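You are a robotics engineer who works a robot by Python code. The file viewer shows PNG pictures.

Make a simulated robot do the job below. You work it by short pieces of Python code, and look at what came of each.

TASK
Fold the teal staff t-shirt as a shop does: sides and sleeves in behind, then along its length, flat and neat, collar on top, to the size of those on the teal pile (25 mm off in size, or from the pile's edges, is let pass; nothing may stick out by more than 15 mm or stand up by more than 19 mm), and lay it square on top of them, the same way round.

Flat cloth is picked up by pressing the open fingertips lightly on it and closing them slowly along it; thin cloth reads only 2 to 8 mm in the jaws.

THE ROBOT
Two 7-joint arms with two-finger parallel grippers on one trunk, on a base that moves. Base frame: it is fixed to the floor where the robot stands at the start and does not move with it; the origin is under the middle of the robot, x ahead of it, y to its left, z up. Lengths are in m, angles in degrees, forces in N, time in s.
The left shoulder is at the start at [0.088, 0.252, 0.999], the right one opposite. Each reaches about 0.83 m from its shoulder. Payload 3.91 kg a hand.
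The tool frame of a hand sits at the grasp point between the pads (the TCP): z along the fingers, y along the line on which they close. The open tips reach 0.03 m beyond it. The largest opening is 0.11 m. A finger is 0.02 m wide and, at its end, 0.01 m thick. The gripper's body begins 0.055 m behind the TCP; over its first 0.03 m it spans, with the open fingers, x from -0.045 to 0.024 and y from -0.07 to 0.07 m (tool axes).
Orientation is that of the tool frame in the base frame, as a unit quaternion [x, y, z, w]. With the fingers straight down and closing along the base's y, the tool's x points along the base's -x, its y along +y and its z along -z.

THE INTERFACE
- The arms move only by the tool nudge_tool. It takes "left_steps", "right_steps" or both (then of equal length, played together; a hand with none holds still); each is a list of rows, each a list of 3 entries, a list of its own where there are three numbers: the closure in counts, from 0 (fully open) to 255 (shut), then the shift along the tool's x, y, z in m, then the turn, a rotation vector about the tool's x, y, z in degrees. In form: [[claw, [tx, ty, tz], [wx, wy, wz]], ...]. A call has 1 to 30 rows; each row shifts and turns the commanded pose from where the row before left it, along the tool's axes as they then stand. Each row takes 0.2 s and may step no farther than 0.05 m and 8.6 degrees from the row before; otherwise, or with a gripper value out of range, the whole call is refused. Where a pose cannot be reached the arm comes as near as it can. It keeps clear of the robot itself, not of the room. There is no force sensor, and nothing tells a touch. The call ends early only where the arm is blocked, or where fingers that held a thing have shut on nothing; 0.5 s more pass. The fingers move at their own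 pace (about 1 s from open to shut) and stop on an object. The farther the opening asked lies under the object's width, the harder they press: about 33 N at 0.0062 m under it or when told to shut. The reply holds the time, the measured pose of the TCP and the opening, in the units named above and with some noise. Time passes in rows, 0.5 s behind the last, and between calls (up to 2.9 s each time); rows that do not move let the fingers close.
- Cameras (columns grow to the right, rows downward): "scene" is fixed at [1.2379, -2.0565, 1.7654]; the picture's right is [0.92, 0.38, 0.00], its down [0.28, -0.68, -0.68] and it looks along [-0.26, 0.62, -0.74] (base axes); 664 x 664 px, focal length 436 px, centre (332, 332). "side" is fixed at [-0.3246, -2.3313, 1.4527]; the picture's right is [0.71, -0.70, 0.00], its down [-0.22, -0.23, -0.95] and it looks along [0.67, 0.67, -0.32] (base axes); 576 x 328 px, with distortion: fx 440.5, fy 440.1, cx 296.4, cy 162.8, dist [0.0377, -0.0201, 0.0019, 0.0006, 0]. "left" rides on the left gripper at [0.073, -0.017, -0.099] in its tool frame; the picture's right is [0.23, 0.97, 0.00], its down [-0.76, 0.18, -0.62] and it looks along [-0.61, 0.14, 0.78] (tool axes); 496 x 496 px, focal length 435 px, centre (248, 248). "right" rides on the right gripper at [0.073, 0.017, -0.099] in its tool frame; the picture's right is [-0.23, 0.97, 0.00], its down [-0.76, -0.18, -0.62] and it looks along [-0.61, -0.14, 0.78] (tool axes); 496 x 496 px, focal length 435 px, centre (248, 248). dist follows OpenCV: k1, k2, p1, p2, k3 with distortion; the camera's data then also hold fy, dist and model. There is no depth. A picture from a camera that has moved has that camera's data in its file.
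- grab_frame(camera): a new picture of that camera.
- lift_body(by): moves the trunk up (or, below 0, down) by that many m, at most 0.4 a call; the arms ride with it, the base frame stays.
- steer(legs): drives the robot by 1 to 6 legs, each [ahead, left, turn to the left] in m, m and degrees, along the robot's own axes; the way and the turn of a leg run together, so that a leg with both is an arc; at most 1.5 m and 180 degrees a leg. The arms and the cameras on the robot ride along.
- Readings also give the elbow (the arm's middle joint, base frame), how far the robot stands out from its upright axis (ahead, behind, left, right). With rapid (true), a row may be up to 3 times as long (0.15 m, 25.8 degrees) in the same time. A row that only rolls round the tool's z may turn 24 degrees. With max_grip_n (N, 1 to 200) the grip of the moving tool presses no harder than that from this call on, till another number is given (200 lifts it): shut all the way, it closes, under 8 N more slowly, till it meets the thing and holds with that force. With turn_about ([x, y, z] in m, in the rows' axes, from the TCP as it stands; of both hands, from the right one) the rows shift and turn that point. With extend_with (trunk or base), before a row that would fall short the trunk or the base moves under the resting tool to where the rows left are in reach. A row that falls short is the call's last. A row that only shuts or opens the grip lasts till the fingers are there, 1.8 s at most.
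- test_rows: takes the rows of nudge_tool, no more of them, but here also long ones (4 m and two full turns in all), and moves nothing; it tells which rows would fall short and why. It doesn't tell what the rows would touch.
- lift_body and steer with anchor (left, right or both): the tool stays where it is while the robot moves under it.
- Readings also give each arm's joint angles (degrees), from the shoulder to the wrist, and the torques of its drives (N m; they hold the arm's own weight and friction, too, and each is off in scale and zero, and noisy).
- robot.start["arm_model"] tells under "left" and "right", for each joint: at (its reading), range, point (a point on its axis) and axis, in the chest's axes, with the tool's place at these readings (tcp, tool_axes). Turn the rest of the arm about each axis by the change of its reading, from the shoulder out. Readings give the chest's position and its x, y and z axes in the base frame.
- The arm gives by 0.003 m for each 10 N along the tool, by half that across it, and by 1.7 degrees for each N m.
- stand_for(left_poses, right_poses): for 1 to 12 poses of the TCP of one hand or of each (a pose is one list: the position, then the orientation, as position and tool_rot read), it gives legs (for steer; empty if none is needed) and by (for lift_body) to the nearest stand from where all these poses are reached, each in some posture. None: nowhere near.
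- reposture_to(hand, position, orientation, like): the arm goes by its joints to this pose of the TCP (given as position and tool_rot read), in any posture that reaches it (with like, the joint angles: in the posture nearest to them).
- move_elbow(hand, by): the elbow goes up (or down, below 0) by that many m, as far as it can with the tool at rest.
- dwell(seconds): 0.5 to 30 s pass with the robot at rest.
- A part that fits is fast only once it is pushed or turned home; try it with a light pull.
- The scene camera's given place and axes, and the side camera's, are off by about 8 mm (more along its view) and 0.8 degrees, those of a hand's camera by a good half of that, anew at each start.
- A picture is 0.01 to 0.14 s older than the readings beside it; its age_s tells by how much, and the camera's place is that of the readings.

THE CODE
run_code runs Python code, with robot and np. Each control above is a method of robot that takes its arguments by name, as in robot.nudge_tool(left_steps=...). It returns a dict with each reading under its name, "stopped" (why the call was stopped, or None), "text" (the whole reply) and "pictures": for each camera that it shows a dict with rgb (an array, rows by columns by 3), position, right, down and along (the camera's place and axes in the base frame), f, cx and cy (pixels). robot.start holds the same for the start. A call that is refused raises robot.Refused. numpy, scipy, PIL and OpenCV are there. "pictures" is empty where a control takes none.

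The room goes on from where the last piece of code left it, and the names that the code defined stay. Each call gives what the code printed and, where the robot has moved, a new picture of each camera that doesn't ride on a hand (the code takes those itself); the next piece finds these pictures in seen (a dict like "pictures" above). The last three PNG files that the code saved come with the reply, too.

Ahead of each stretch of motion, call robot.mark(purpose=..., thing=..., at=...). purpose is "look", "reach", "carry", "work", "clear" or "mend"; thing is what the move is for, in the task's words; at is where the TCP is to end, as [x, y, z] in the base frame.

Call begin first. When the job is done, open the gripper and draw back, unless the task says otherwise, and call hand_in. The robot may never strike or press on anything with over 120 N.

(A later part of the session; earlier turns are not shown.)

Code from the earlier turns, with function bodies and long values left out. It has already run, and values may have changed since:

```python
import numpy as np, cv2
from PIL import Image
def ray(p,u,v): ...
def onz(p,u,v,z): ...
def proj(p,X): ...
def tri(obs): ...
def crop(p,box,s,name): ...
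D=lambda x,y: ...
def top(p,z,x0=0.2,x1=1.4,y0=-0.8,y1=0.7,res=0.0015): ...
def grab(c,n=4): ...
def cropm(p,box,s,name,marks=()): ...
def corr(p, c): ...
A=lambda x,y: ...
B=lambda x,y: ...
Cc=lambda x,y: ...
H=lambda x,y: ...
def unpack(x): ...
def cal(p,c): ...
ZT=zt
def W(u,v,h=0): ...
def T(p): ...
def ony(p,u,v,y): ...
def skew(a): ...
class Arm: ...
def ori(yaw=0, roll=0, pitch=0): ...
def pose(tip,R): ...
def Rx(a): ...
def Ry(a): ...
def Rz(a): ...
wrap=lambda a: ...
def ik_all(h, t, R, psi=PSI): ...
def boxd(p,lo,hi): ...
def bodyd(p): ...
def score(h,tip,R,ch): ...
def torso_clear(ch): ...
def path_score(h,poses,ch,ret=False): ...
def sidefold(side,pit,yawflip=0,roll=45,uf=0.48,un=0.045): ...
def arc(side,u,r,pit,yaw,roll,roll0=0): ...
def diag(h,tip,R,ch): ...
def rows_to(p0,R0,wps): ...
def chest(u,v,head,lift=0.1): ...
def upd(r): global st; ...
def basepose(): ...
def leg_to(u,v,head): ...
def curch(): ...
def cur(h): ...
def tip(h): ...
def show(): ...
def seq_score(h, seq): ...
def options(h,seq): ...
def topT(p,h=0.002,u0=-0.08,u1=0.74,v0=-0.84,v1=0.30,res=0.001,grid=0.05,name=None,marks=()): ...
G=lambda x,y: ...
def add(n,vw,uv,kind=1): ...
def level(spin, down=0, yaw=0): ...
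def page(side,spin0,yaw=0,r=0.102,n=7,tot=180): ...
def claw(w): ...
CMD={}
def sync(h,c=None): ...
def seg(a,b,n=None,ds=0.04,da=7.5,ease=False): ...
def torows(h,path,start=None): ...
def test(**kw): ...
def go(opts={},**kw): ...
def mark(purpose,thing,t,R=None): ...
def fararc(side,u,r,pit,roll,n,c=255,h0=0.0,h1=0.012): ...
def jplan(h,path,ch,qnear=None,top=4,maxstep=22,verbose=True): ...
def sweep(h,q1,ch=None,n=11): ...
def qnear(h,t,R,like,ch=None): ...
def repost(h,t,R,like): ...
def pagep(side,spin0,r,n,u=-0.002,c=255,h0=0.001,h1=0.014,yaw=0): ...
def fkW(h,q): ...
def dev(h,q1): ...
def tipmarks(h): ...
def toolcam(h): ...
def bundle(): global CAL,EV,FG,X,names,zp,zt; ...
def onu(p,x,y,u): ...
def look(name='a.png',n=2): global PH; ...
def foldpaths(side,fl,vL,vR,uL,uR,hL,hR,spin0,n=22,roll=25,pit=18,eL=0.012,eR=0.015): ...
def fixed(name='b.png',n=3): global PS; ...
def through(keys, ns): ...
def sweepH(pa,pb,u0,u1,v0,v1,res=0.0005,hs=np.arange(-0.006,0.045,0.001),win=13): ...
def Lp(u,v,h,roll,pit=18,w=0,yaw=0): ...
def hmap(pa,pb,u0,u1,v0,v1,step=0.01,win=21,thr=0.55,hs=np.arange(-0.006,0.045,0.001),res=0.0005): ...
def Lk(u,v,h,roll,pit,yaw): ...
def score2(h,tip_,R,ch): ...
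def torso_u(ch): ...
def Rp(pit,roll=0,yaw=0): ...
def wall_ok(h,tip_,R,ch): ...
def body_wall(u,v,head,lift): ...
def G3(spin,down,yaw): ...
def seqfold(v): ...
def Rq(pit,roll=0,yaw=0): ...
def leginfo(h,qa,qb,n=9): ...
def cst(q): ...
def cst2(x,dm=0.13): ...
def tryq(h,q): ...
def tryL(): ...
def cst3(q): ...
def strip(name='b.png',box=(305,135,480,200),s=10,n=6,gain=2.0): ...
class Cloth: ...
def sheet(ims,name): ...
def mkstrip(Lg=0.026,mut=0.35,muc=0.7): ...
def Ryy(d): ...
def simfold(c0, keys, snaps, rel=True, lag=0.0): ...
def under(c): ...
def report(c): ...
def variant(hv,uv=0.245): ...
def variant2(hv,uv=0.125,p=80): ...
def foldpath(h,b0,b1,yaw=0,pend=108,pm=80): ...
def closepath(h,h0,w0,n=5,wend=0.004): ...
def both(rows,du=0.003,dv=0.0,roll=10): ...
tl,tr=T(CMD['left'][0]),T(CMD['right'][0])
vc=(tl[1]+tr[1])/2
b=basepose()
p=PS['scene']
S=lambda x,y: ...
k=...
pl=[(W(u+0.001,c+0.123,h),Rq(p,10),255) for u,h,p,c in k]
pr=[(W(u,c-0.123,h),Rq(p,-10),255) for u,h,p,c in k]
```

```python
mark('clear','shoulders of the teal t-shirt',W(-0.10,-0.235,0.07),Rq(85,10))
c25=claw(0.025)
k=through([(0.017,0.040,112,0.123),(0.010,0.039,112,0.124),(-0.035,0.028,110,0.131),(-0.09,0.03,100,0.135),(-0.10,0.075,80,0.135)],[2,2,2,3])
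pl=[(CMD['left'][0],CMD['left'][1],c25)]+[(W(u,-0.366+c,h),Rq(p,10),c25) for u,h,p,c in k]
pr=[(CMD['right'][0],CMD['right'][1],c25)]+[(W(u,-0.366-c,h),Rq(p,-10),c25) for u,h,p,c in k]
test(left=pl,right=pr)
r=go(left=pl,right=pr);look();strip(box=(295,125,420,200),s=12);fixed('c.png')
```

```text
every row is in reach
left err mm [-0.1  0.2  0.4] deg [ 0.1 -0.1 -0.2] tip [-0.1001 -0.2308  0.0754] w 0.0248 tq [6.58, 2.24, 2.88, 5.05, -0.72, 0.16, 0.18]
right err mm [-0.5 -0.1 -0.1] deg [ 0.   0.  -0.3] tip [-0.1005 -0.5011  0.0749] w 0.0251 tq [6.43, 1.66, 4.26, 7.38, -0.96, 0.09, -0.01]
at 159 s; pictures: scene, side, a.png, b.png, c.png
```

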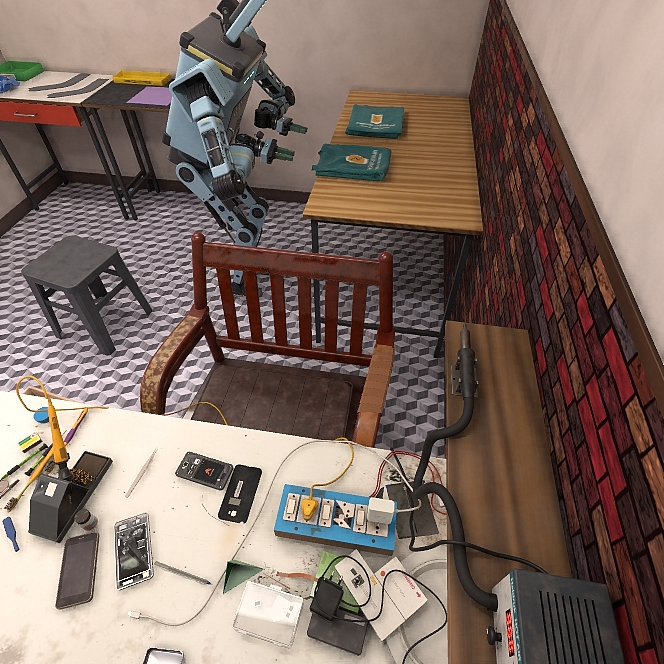

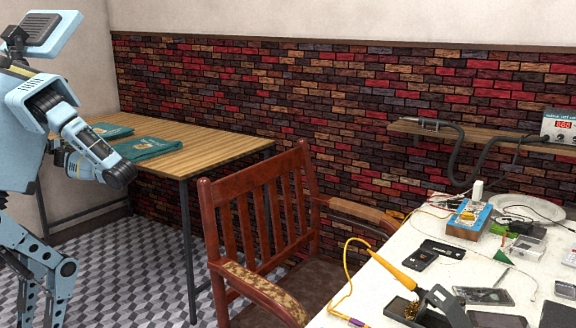

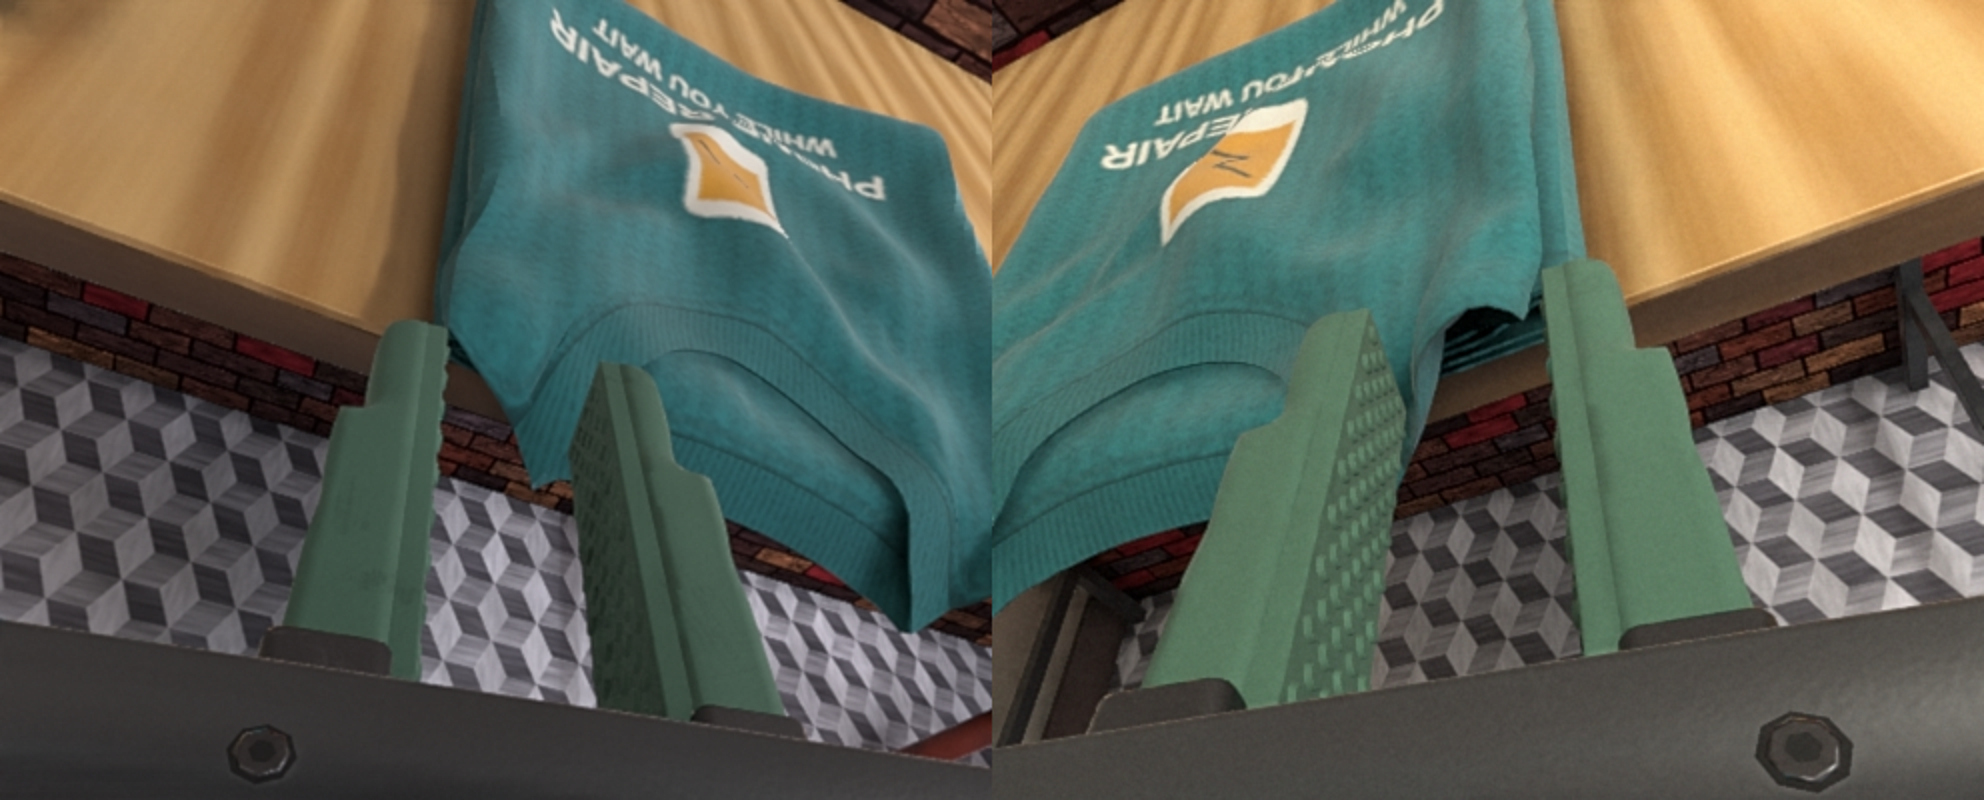

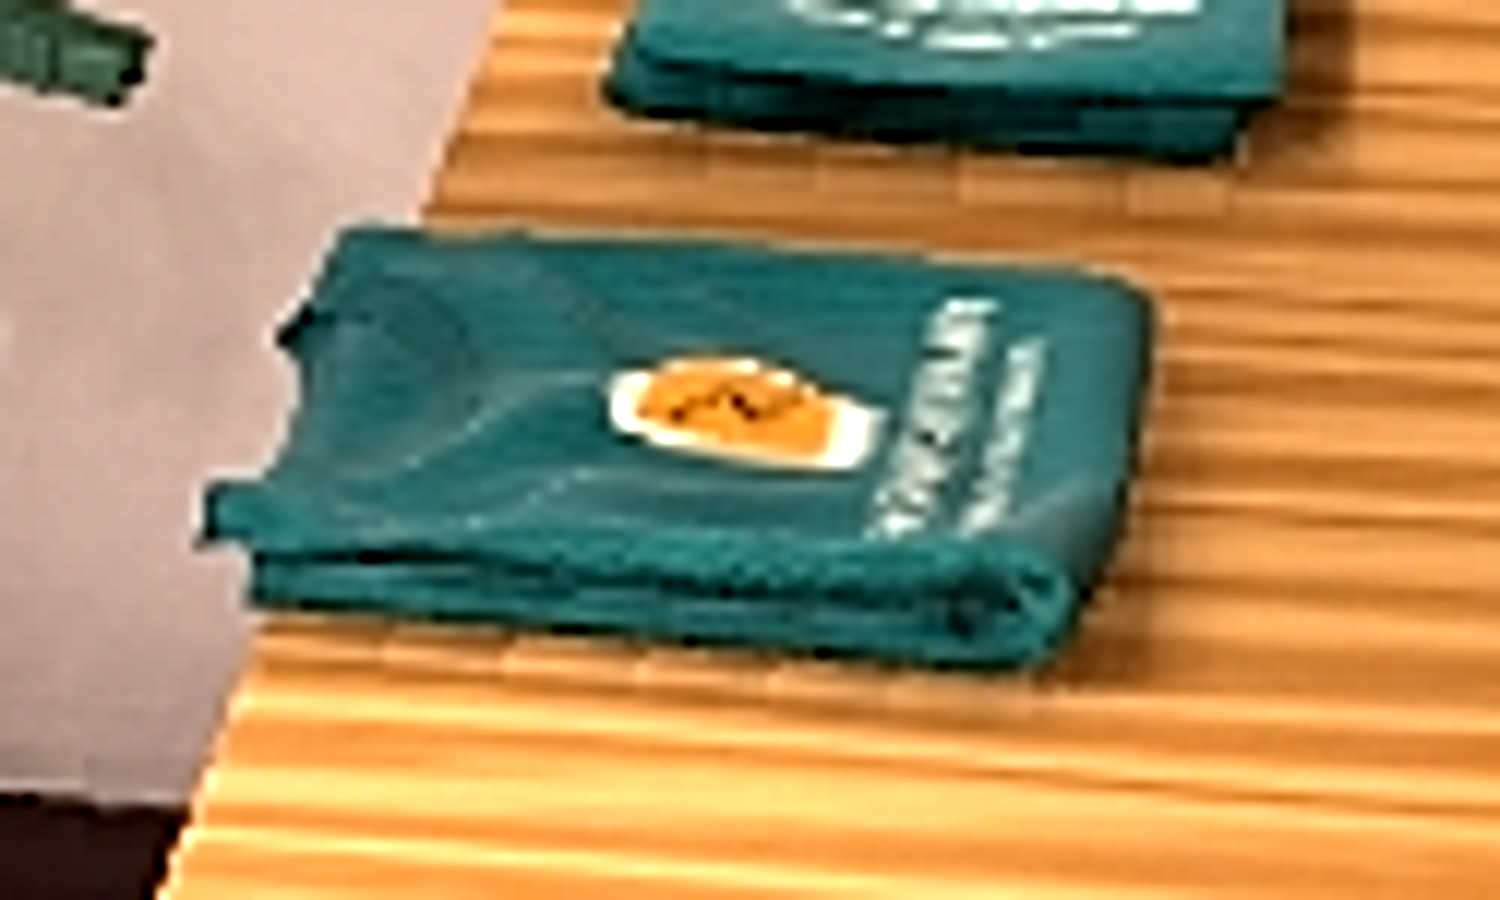

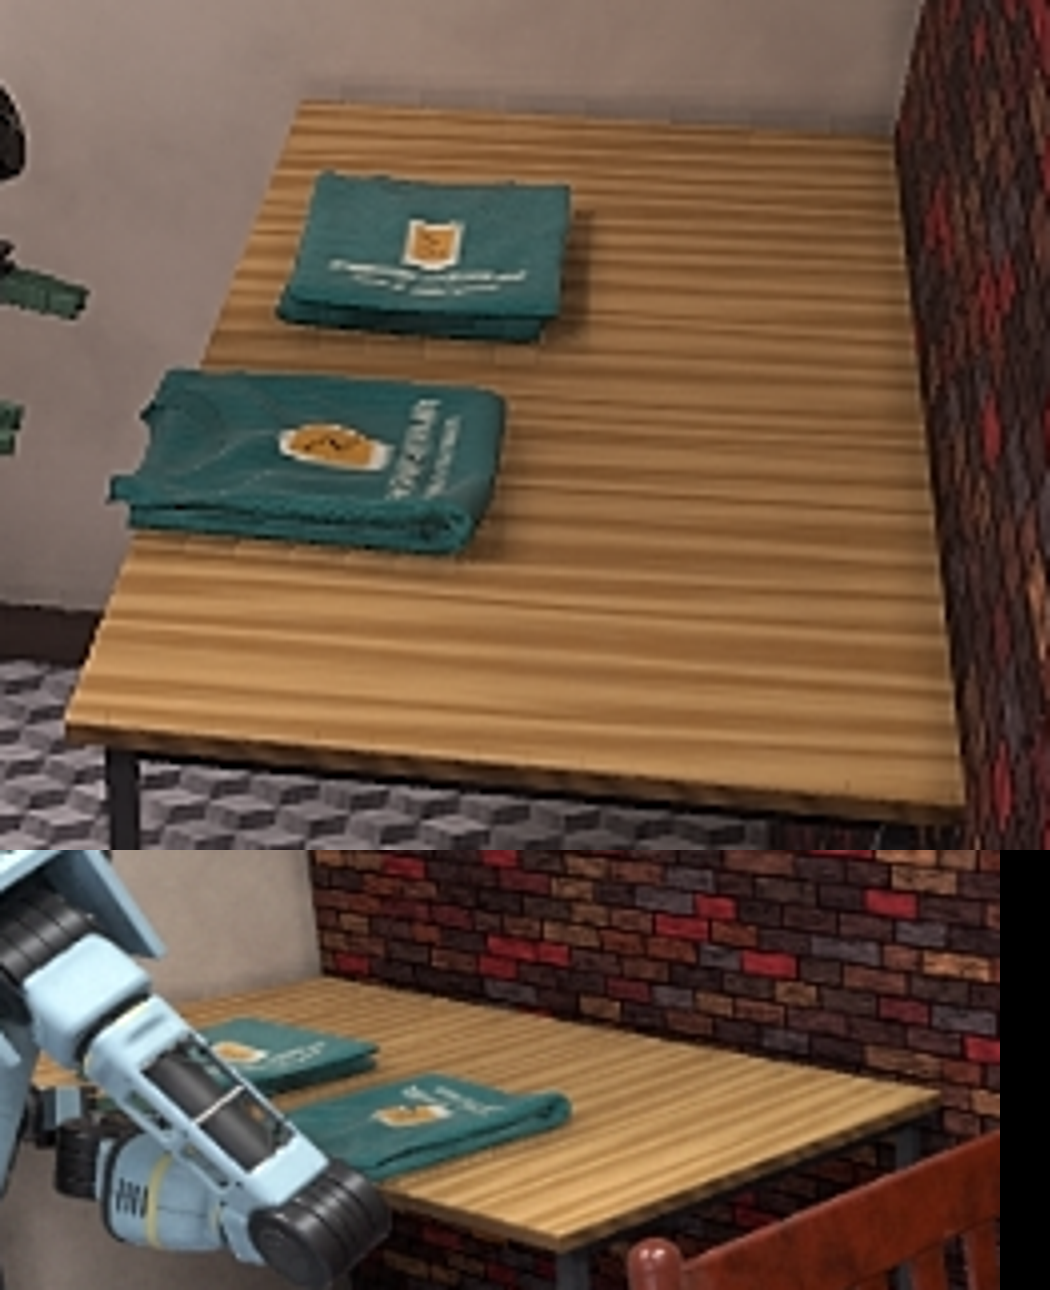

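```python
look('a.png',n=4)
hmap(PH['left'],PH['right'],-0.05,0.33,-0.51,-0.23,step=0.02,win=31,thr=0.5,hs=np.arange(-0.01,0.065,0.001))
a=topT(PH['left'],0.022,-0.08,0.36,-0.54,-0.2,0.0005,0.02)
b=topT(PH['right'],0.022,-0.08,0.36,-0.54,-0.2,0.0005,0.02)
im=Image.new('RGB',(a.width*2,a.height));im.paste(a,(0,0));im.paste(b,(a.width,0));im.save('c.png')
```

```text
-240 -260 -280 -300 -320 -340 -360 -380 -400 -420 -440 -460 -480 -500
0.320    .    .    .    .    .    .    .    .    .    .    .    .    .    .
0.300    .    .    .   -6    .    .    .    .    .    6    .    .    .    .
0.280    .    2    .    .   37    .    .    .    .    .    8    .    .    .
0.260    .    .   22    .   44    .    .    .    .    .    .    .    .    .
0.240    .   20    .    .    .   57  -10   -9    .    .    .    .    .    .
0.220    .    .    .    .   52   57  -10    .   15    .   32    .    .    .
0.200    .    .    .    .   60   57    .    .   11    .    .    .    .    .
0.180    .   32   39   30   35    .    .    .   11    .    .    .    .    .
0.160    .    .    .    .    .    .    .   42   13    .    .    .    .   25
0.140    .    .    .   49    .    .    .    .    .    .    .    .    .    .
0.120    .    .    .   55    .    .   20    .    .    .    .    .    .    .
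0.100    .    .    .    .    .    .    .    .    .    .    .    .    .    .
0.080    .    .    .    .    .    .    .    .    .    .    .    .    .    .
0.060    .    .    .    .    .    .    .    .    .    .    .    .    .    .
0.040    .    .    .   51    .    .   12    6    .    .   54    .    .    .
0.020    .    .    .    .    .   62    .    .    .    .    .    3    .    .
0.000    .    .    .   10    .    .    .    .    .    .    .    .    .    .
-0.020    .    .    .    .   41    .   -8    .    .    .    .    .    .    .
-0.040    .    .    .    .    .    .    .    .    .    .    .    .    .    .
at 159 s; pictures: a.png, c.png
```

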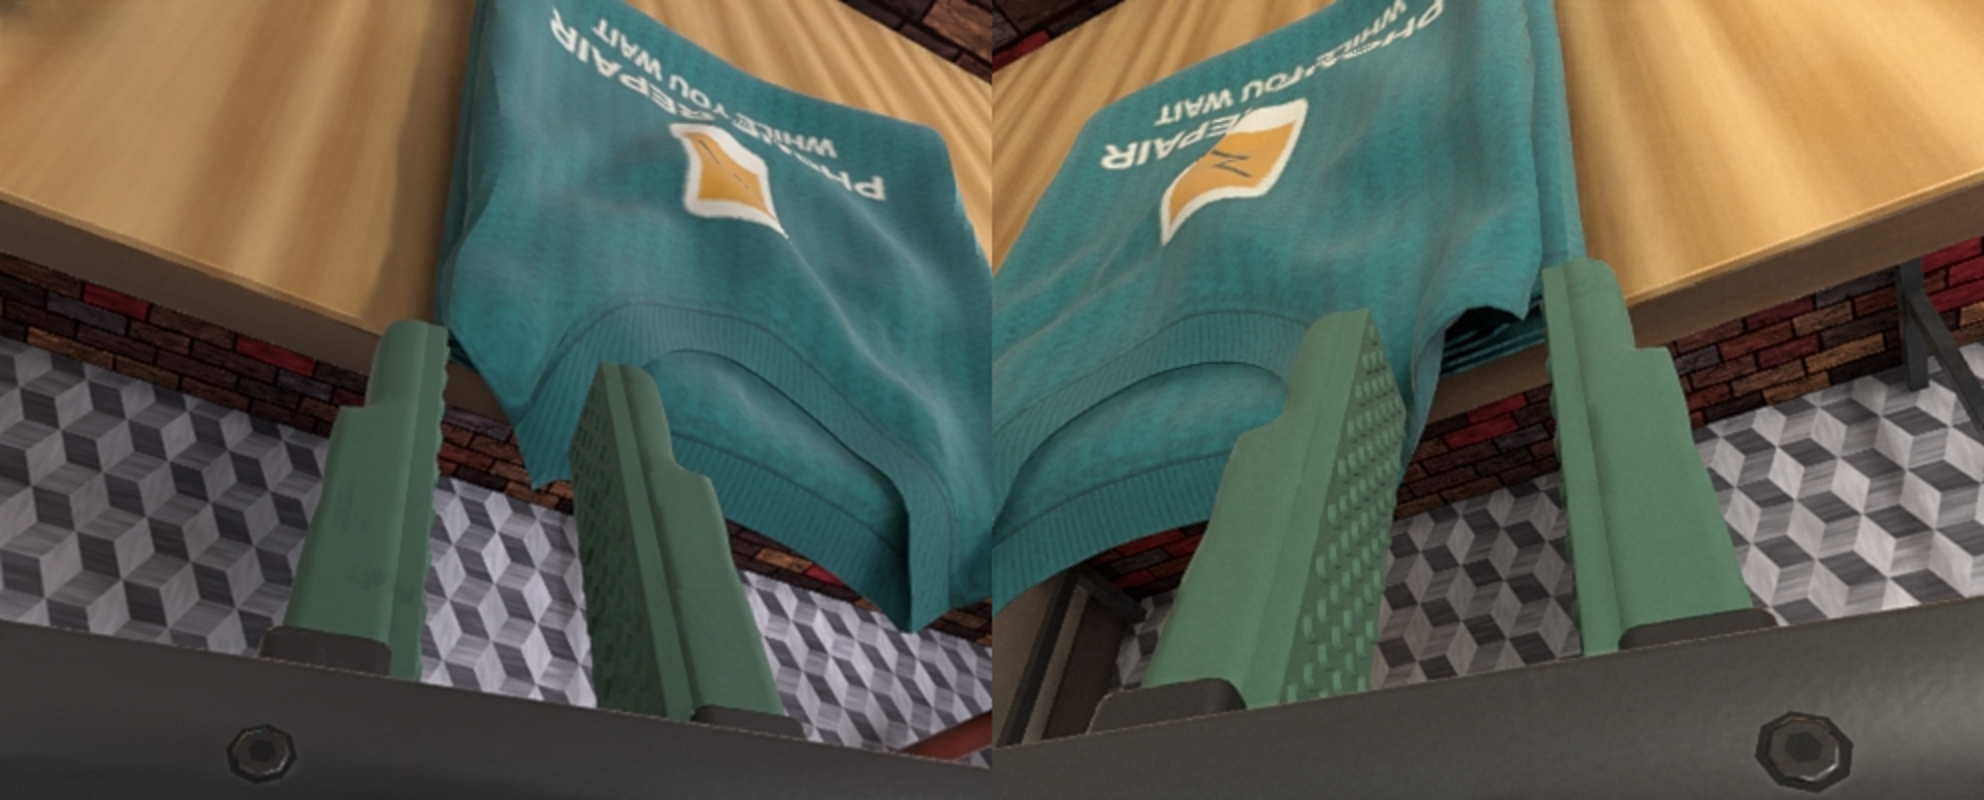

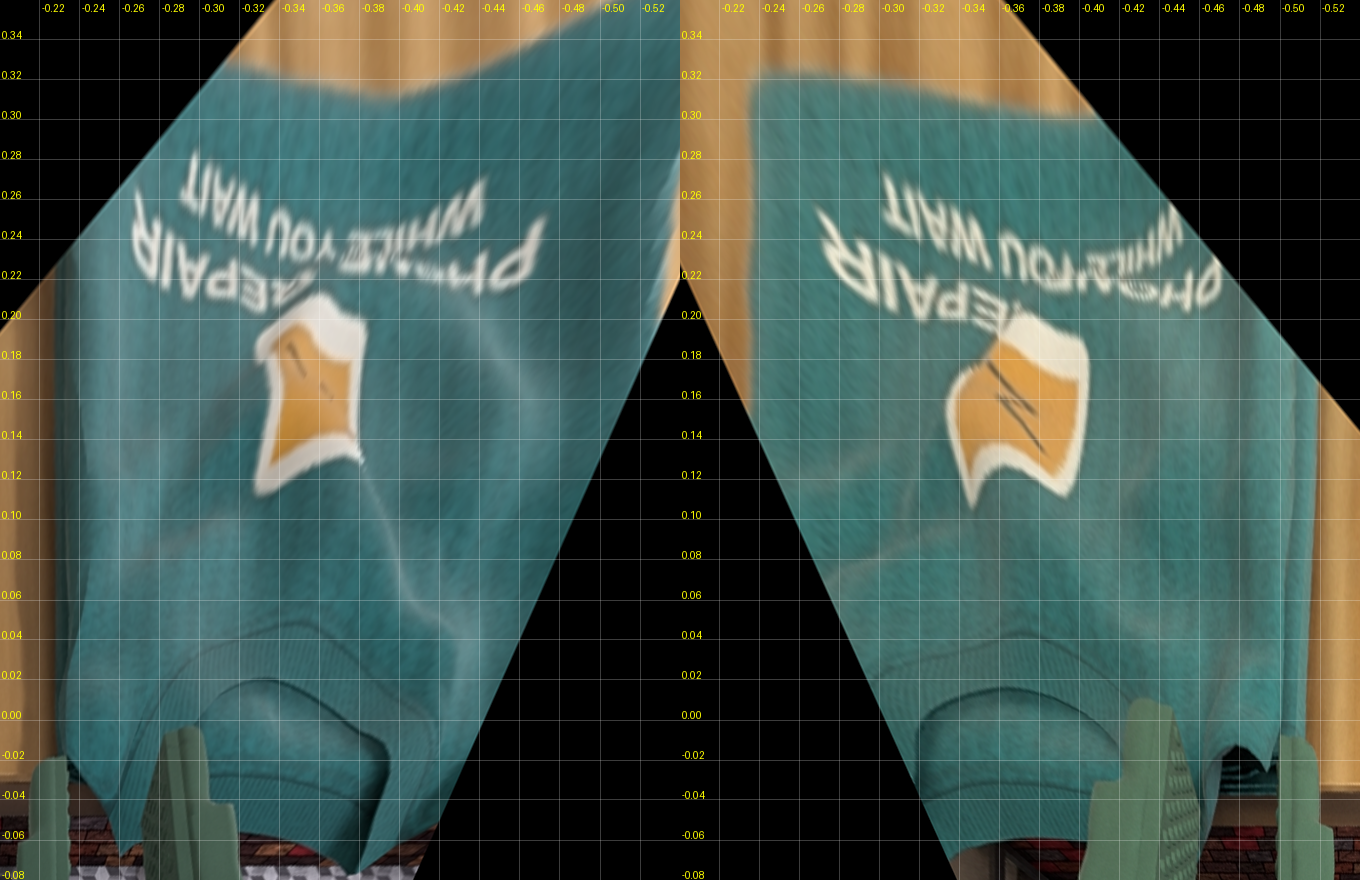

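```python
PL,PR=PH['left'],PH['right']
a=cropm(PL,(255,0,496,150),6,None);b=cropm(PR,(30,0,271,150),6,None)
im=Image.new('RGB',(a.width,a.height*2));im.paste(a,(0,0));im.paste(b,(0,a.height));im.save('a.png')
for nm,l,r_ in [('emb NL',(686,210),(173,245)),('emb NR',(785,237),(276,198)),('emb FR',(758,155),(313,100)),('R tip',(553,10),(111,145)),('T',(597,13),(165,107)),('neck',(700,352),(222,368))]:
    X,e=tri([(PL,*H(*l)),(PR,*H(*r_))]);print(nm,T(X).round(3),np.round(e,4))
print(T(PL['position']),T(PR['position']))
```

```text
emb NL [ 0.128 -0.334  0.014] [0.0013 0.0013]
emb NR [ 0.134 -0.384  0.015] [0.0042 0.0042]
emb FR [ 0.224 -0.39   0.012] [0.0023 0.0023]
R tip [ 0.256 -0.267  0.023] [0.0007 0.0007]
T [ 0.284 -0.293  0.021] [0.0018 0.0018]
neck [ 0.069 -0.35  -0.014] [0.0027 0.0027]
[-0.21547024 -0.19271435  0.16996879] [-0.20915132 -0.53255315  0.15400755]
at 159 s; pictures: a.png
```

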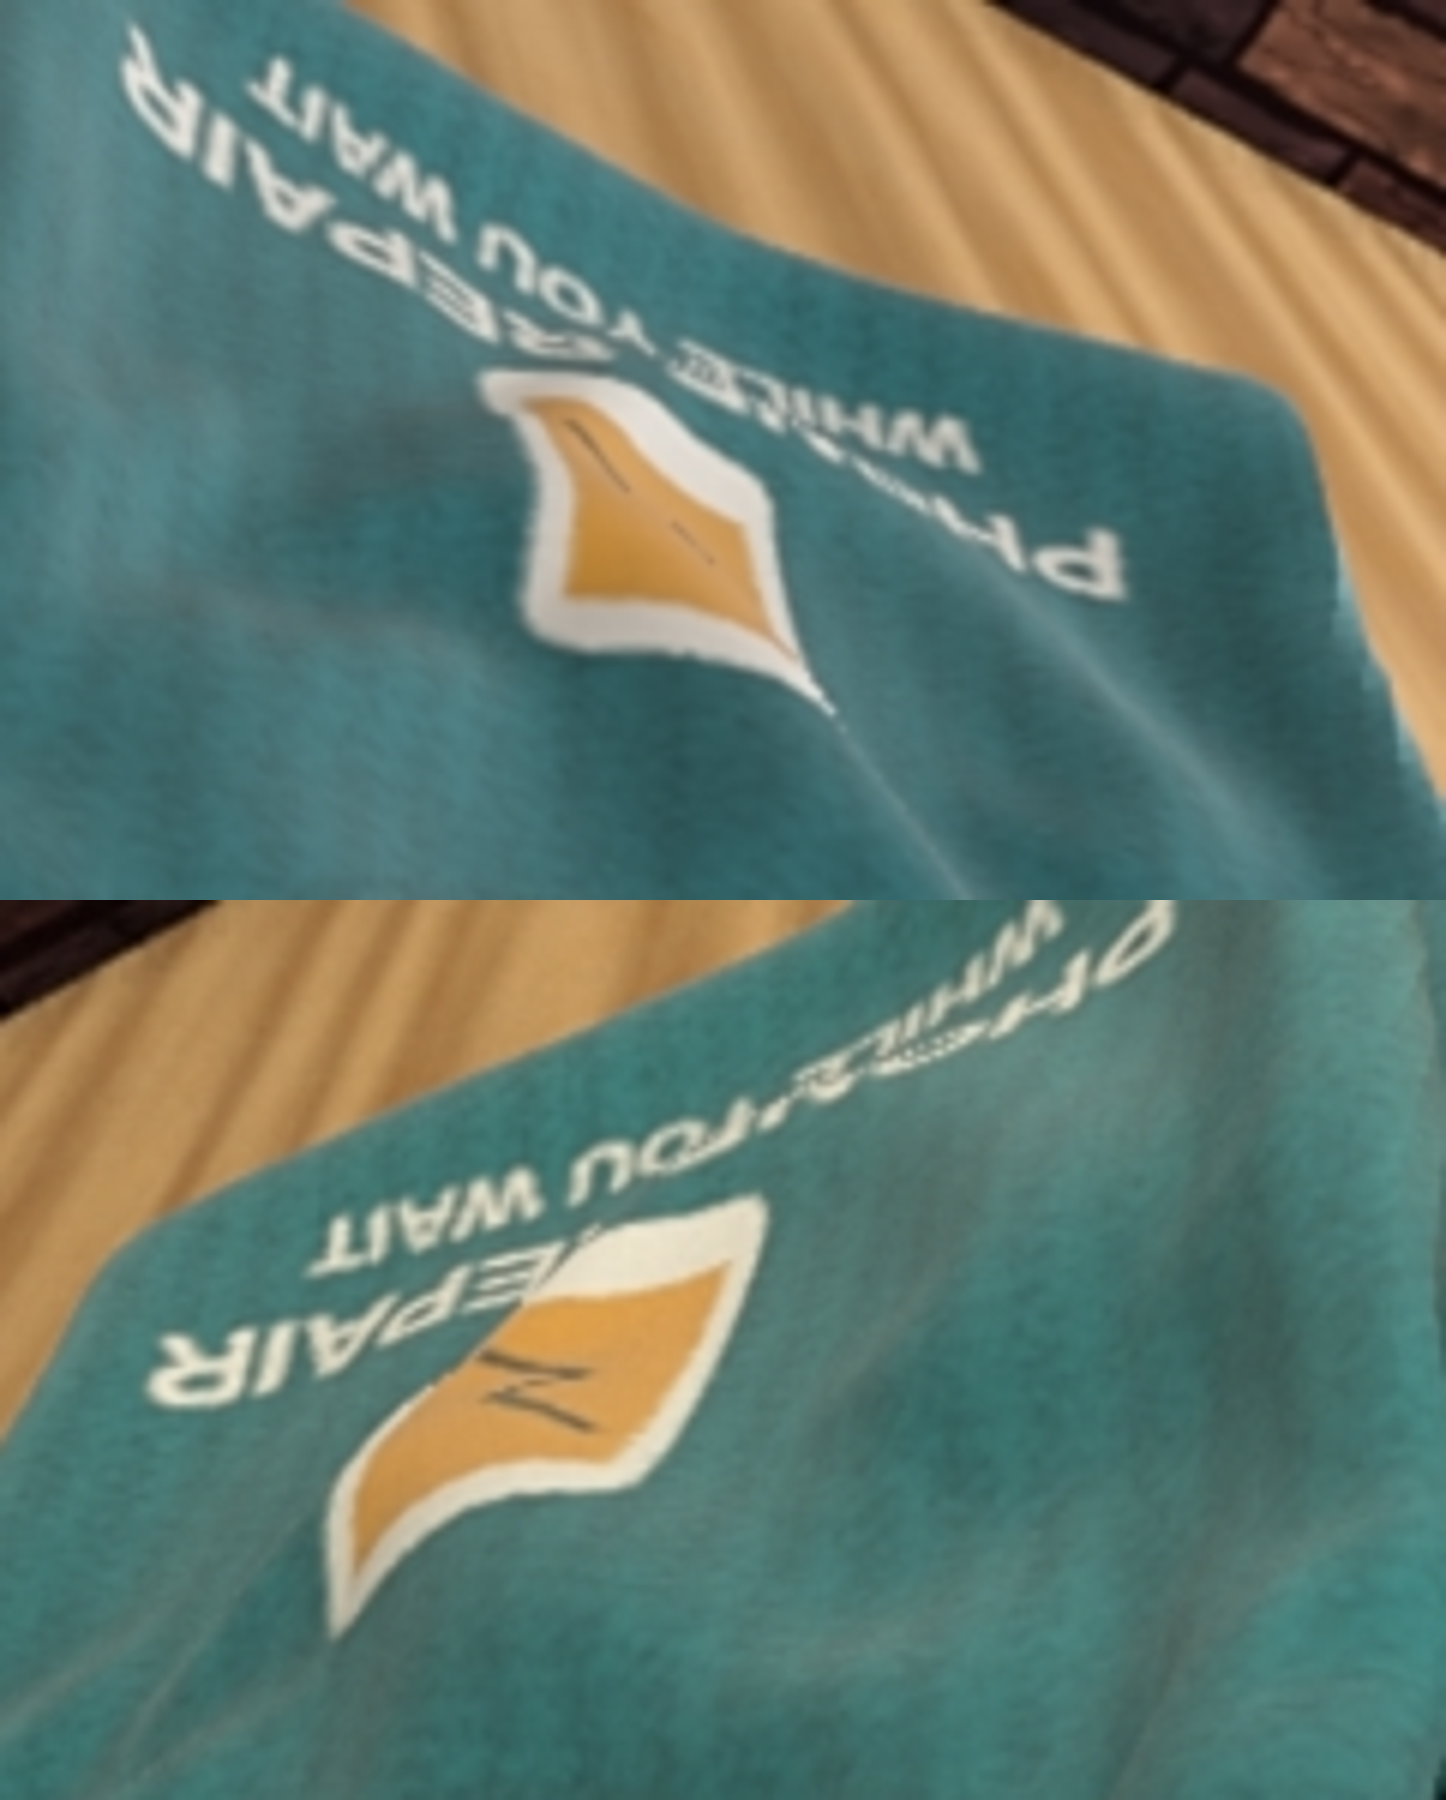

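```python
mark('reach','fold of the teal t-shirt',W(0.28,-0.26,0.08),Rq(50))
R42=Rq(42)
pl=seg(CMD['left'],(W(0.03,-0.265,0.20),R42,claw(0.09)),7,ease=True);pr=seg(CMD['right'],(W(0.03,-0.47,0.20),R42,claw(0.09)),7,ease=True)
print([(pt,[round(score('right',W(u,-0.49,0.008),Rq(pt),curch())[0].max()) for u in (0.28,0.30,0.33)]) for pt in (40,50,60,70)])
test(left=pl,right=pr)
r=go(left=pl,right=pr);look(n=4);PA=PH
def tops(P,h,u0,u1,v0,v1,res=0.0005,name='c.png'):
    a=topT(P['left'],h,u0,u1,v0,v1,res,0.02);b=topT(P['right'],h,u0,u1,v0,v1,res,0.02)
    im=Image.new('RGB',(a.width*2,a.height));im.paste(a,(0,0));im.paste(b,(a.width,0));im.save(name)
tops(PH,0.02,-0.08,0.30,-0.54,-0.2)
hmap(PH['left'],PH['right'],-0.07,0.25,-0.51,-0.23,step=0.02,win=31,thr=0.45,hs=np.arange(-0.01,0.05,0.001))
```

```text
[(40, [39, 32, 14]), (50, [42, 39, 27]), (60, [43, 41, 32]), (70, [43, 41, 32])]
left hand would fall short: row 2, 3, 4, 5, 6, 7 (row 2: joint 4 at its end (1 is at the shoulder); short by 0.029 m and 6.0 degrees; another posture of the arm reaches the last pose; with extend_with the robot looks for a place from which the rows are in reach)
right hand would fall short: row 2, 3, 4, 5, 6, 7 (row 2: joint 4 at its end (1 is at the shoulder); short by 0.029 m and 6.0 degrees; another posture of the arm reaches the last pose; with extend_with the robot looks for a place from which the rows are in reach)
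left err mm [-116.8   29.7 -114.7] deg [-4.6 34.5 -8.2] tip [-0.0868 -0.2353  0.0853] w 0.0409 tq [7.12, 2.33, 3.51, 4.96, -0.7, 0.18, 0.19]
right err mm [-117.3  -27.4 -113.9] deg [ 4.6 34.5  8. ] tip [-0.0873 -0.4974  0.0861] w 0.0409 tq [7.3, 2.25, 4.52, 6.78, -0.94, 0.29, 0.04]
      -240 -260 -280 -300 -320 -340 -360 -380 -400 -420 -440 -460 -480 -500
0.240    .   19    .    .    .   17    .    .    .    .    .    .   -4    .
0.220    .    .   17   17    .   18    .   18   13    .    .   32    .    .
0.200    .    .   45   -3    .    .    .   31   10   35    .    .    .    .
0.180    .   33    .   31   37    .   18   11   10   33    .    .    .    .
0.160   23   33    .    .    .   22    .   -2   11    .    .    .    .   21
0.140   20    .    .    .    .    .   19    .   22   42    .    .    .    .
0.120    .    .    .    .    .    .   20    .   29    1    .    .    .    .
0.100    .    .    .    .    .    .   38    .    .   47    .    .    .    .
0.080    .    .    .    .    .    .   39    .    .    .    .    .    .    .
0.060    .    .    .    .    8    7    .   11    .    .    .    .    .    .
0.040    .    .    .    .    .    .    8    5    .    .    .    .    .    .
0.020    .    .    .    .    .    .    .    .    .    .    .    .    .    .
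0.000    .    .    .    .    .    .    .    .    .    .    .    .    .    .
-0.020    .    .    .    .    .    .    .    .   11    .    .    2    .    .
-0.040    .    .    .    .   -6    .    .    .    .    .    .    .    .    .
-0.060    .    .    .    3   19    .    .    .    .    .    .    .    .    .
at 160 s; pictures: scene, side, a.png, c.png
```

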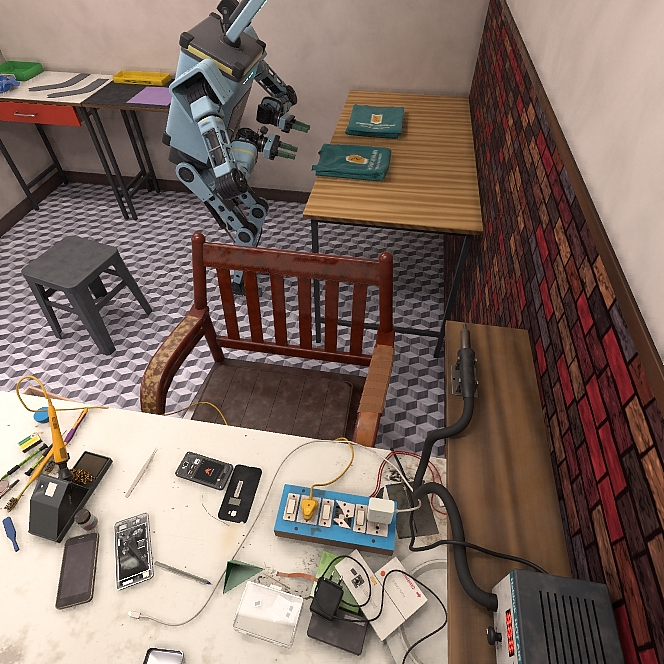

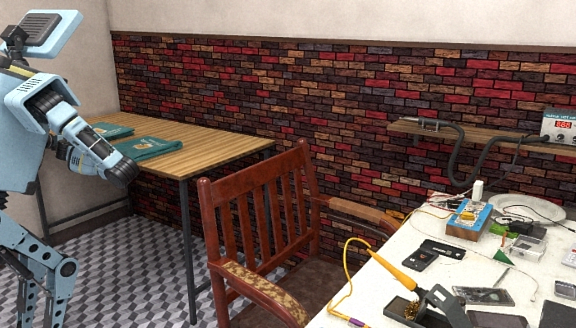

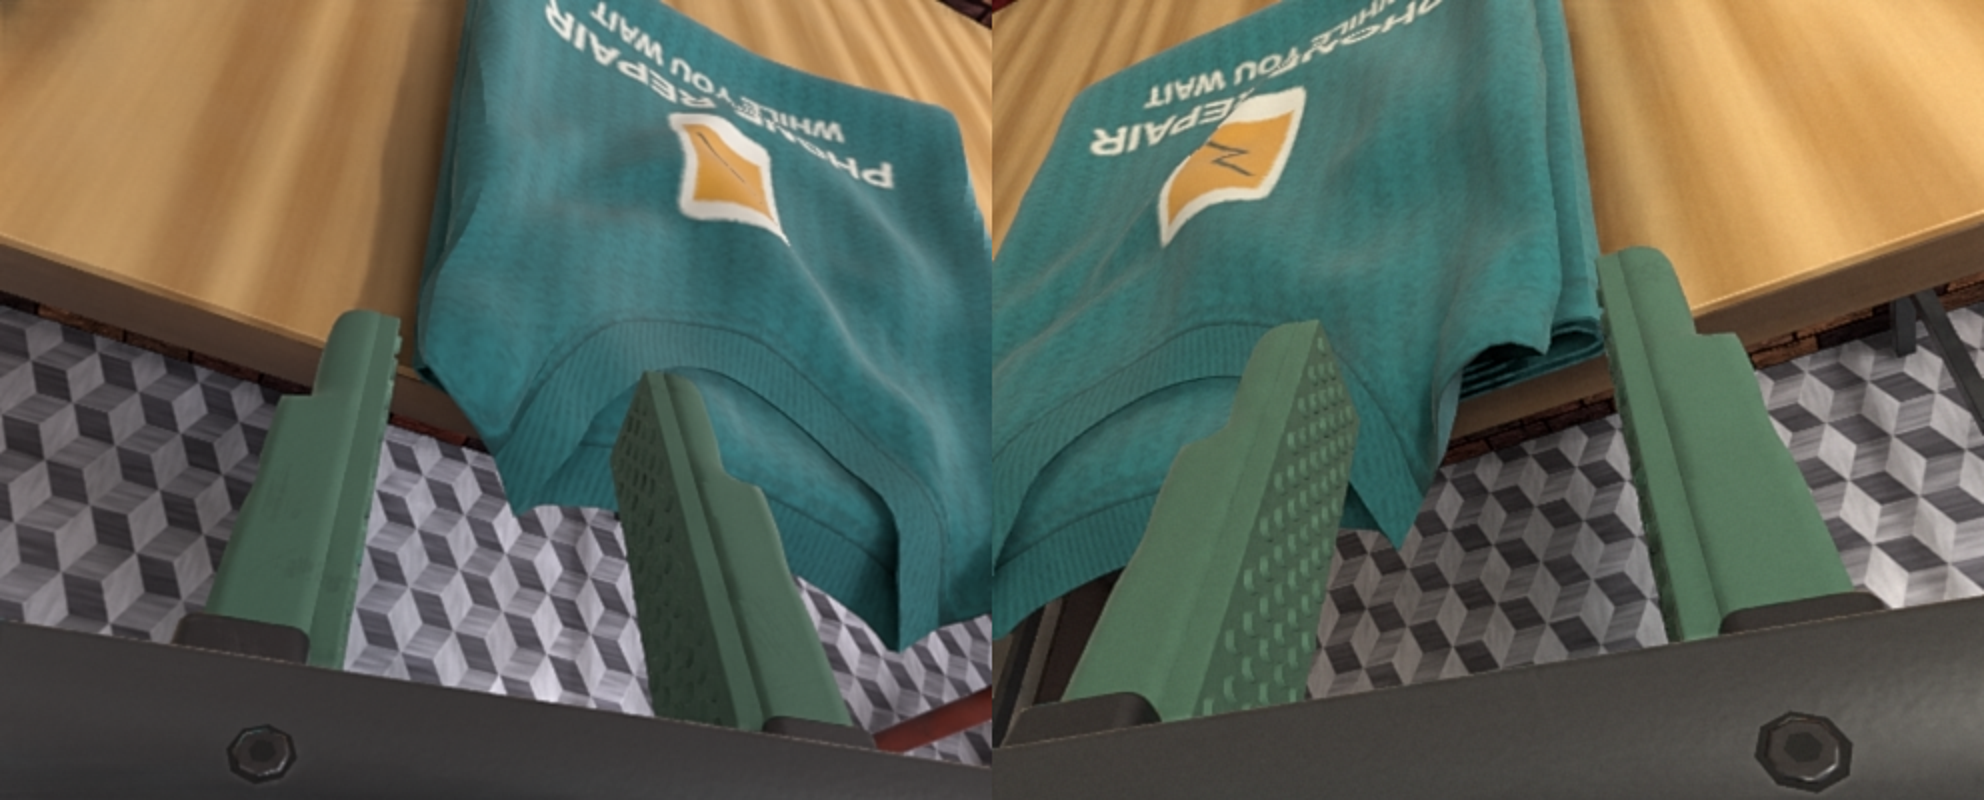

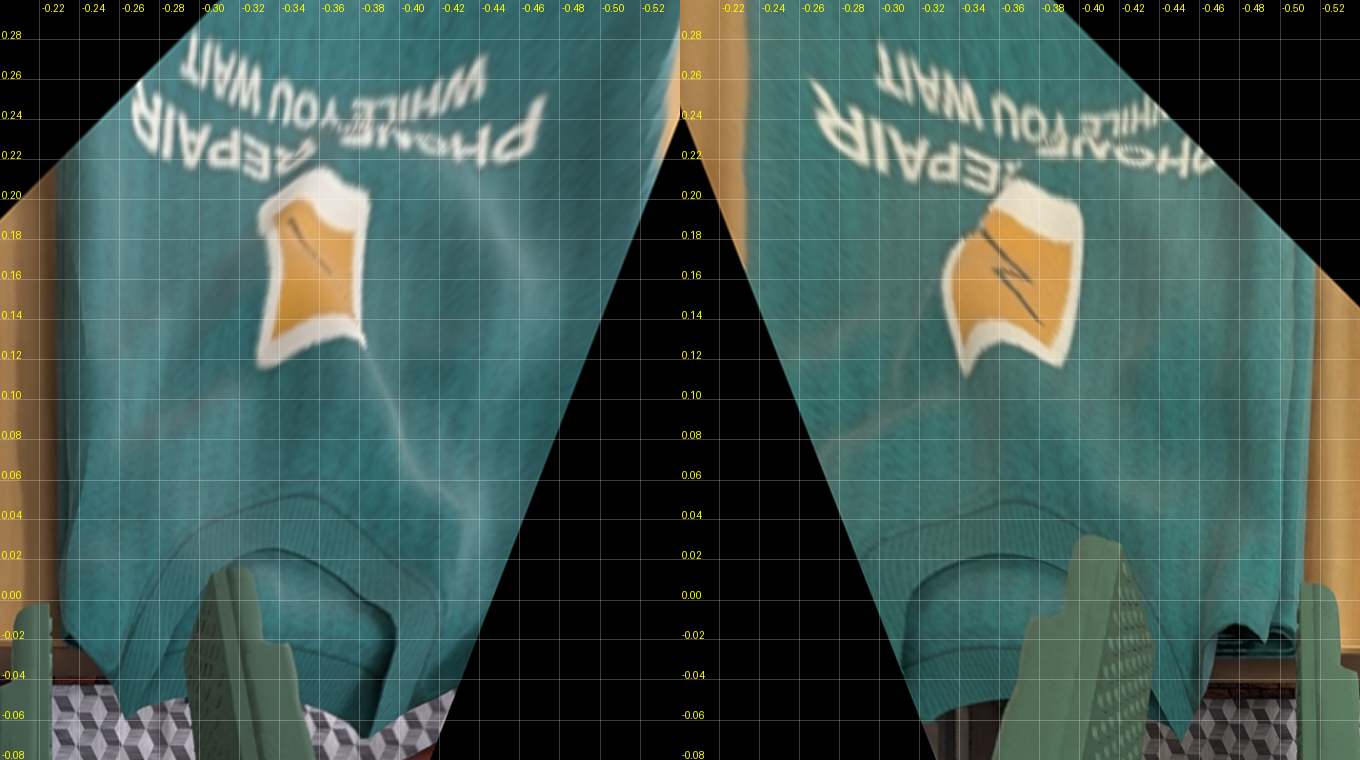

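```python
X,e=tri([(PH['left'],*H(900,652)),(PH['right'],*H(408,548))]);print('neck R',T(X).round(3),np.round(e,4))
X,e=tri([(PH['left'],*H(515,515)),(PS['scene'],295+282/12,125+345/12)]);print('neck L',T(X).round(3),np.round(e,4))
X,e=tri([(PH['right'],*H(1545-992,353)),(PS['scene'],295+200/12,125+545/12)]);print('corner R',T(X).round(3),np.round(e,4))
sync('left',claw(0.041));sync('right',claw(0.041))
def safe(opts={},**kw):
    n=max(len(p) for p in kw.values());kw={h:p+[p[-1]]*(n-len(p)) for h,p in kw.items()}
    t=robot.test_rows(**{h+'_steps':torows(h,p) for h,p in kw.items()})['text']
    if 'every row is in reach' not in t: print('NOT RUN:',t);return None
    return go(opts,**kw)
k=through([(-0.087,0.086,76,0.131,8,0.041),(-0.01,0.11,68,0.12,5,0.06),(0.08,0.19,38,0.105,0,0.09)],[3,5])
pl=[(W(u,-0.366+c,h),Rq(p,ro),claw(w)) for u,h,p,c,ro,w in k];pr=[(W(u,-0.366-c,h),Rq(p,-ro),claw(w)) for u,h,p,c,ro,w in k]
r=safe(left=pl,right=pr)
if r:
    look(n=4);PA=PH;tops(PH,0.02,-0.08,0.30,-0.54,-0.2)
    hmap(PH['left'],PH['right'],-0.03,0.27,-0.51,-0.23,step=0.02,win=31,thr=0.45,hs=np.arange(-0.0,0.05,0.001))
```

```text
neck R [-0.038 -0.43  -0.02 ] [0.0003 0.0003]
neck L [-0.038 -0.275 -0.008] [0.0011 0.0011]
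corner R [-0.026 -0.494  0.021] [0.0019 0.0019]
left err mm [-0.5  0.1  0.3] deg [ 0.2 -0.3  0.1] tip [ 0.0795 -0.2609  0.1903] w 0.0899 tq [17.21, -0.8, 7.38, 1.1, -0.2, 0.13, 0.18]
right err mm [-0.2  0.3 -0.6] deg [-0.3 -0.3  0.1] tip [ 0.0798 -0.4707  0.1894] w 0.0896 tq [16.36, 0.13, 7.72, 2.92, -0.66, 0.16, -0.04]
      -240 -260 -280 -300 -320 -340 -360 -380 -400 -420 -440 -460 -480 -500
0.260    .    .   23    .    .    8    .    .    .    .    .    .    .    .
0.240    .    .   12   11    .   37   22   15   14   13   13   28    9    .
0.220    .    .    .    .    .   31   16    4   16   15   14   13    .    .
0.200    .    .    .    .    .   11    0   11   12   17   18    .    .    .
0.180    .    .    .    .    .   17   14   11   11    .   20    .    .    .
0.160    .    .    .    .    .   22    .   13   12   16   23   22    .    .
0.140    .    .    .    .   19   23   20   15   13   15   25   25    .    .
0.120    .    .    .    .    .    .    .   18    .    .   25   25    .    .
0.100    .    .    .    .    .    .    .    .    .    .    .    .    .    .
0.080    .    .    .    .    .    .    .    .    .    .    .    .    .    .
0.060    4    .    .    .    .    .    .    .    .    .    .    .    .    .
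0.040   11    .    .    .    .   21    .    .    .    .    .    .    .    .
0.020   12    .    .    .    .    .    .    .    .   13    .    .    .    .
0.000    .    .    .    .    .    .    .    .    .    .    .    .    .    .
-0.020    .    .    .    .    .    .    .    .    .    .    .    .    .    .
at 162 s; pictures: scene, side, a.png, c.png
```

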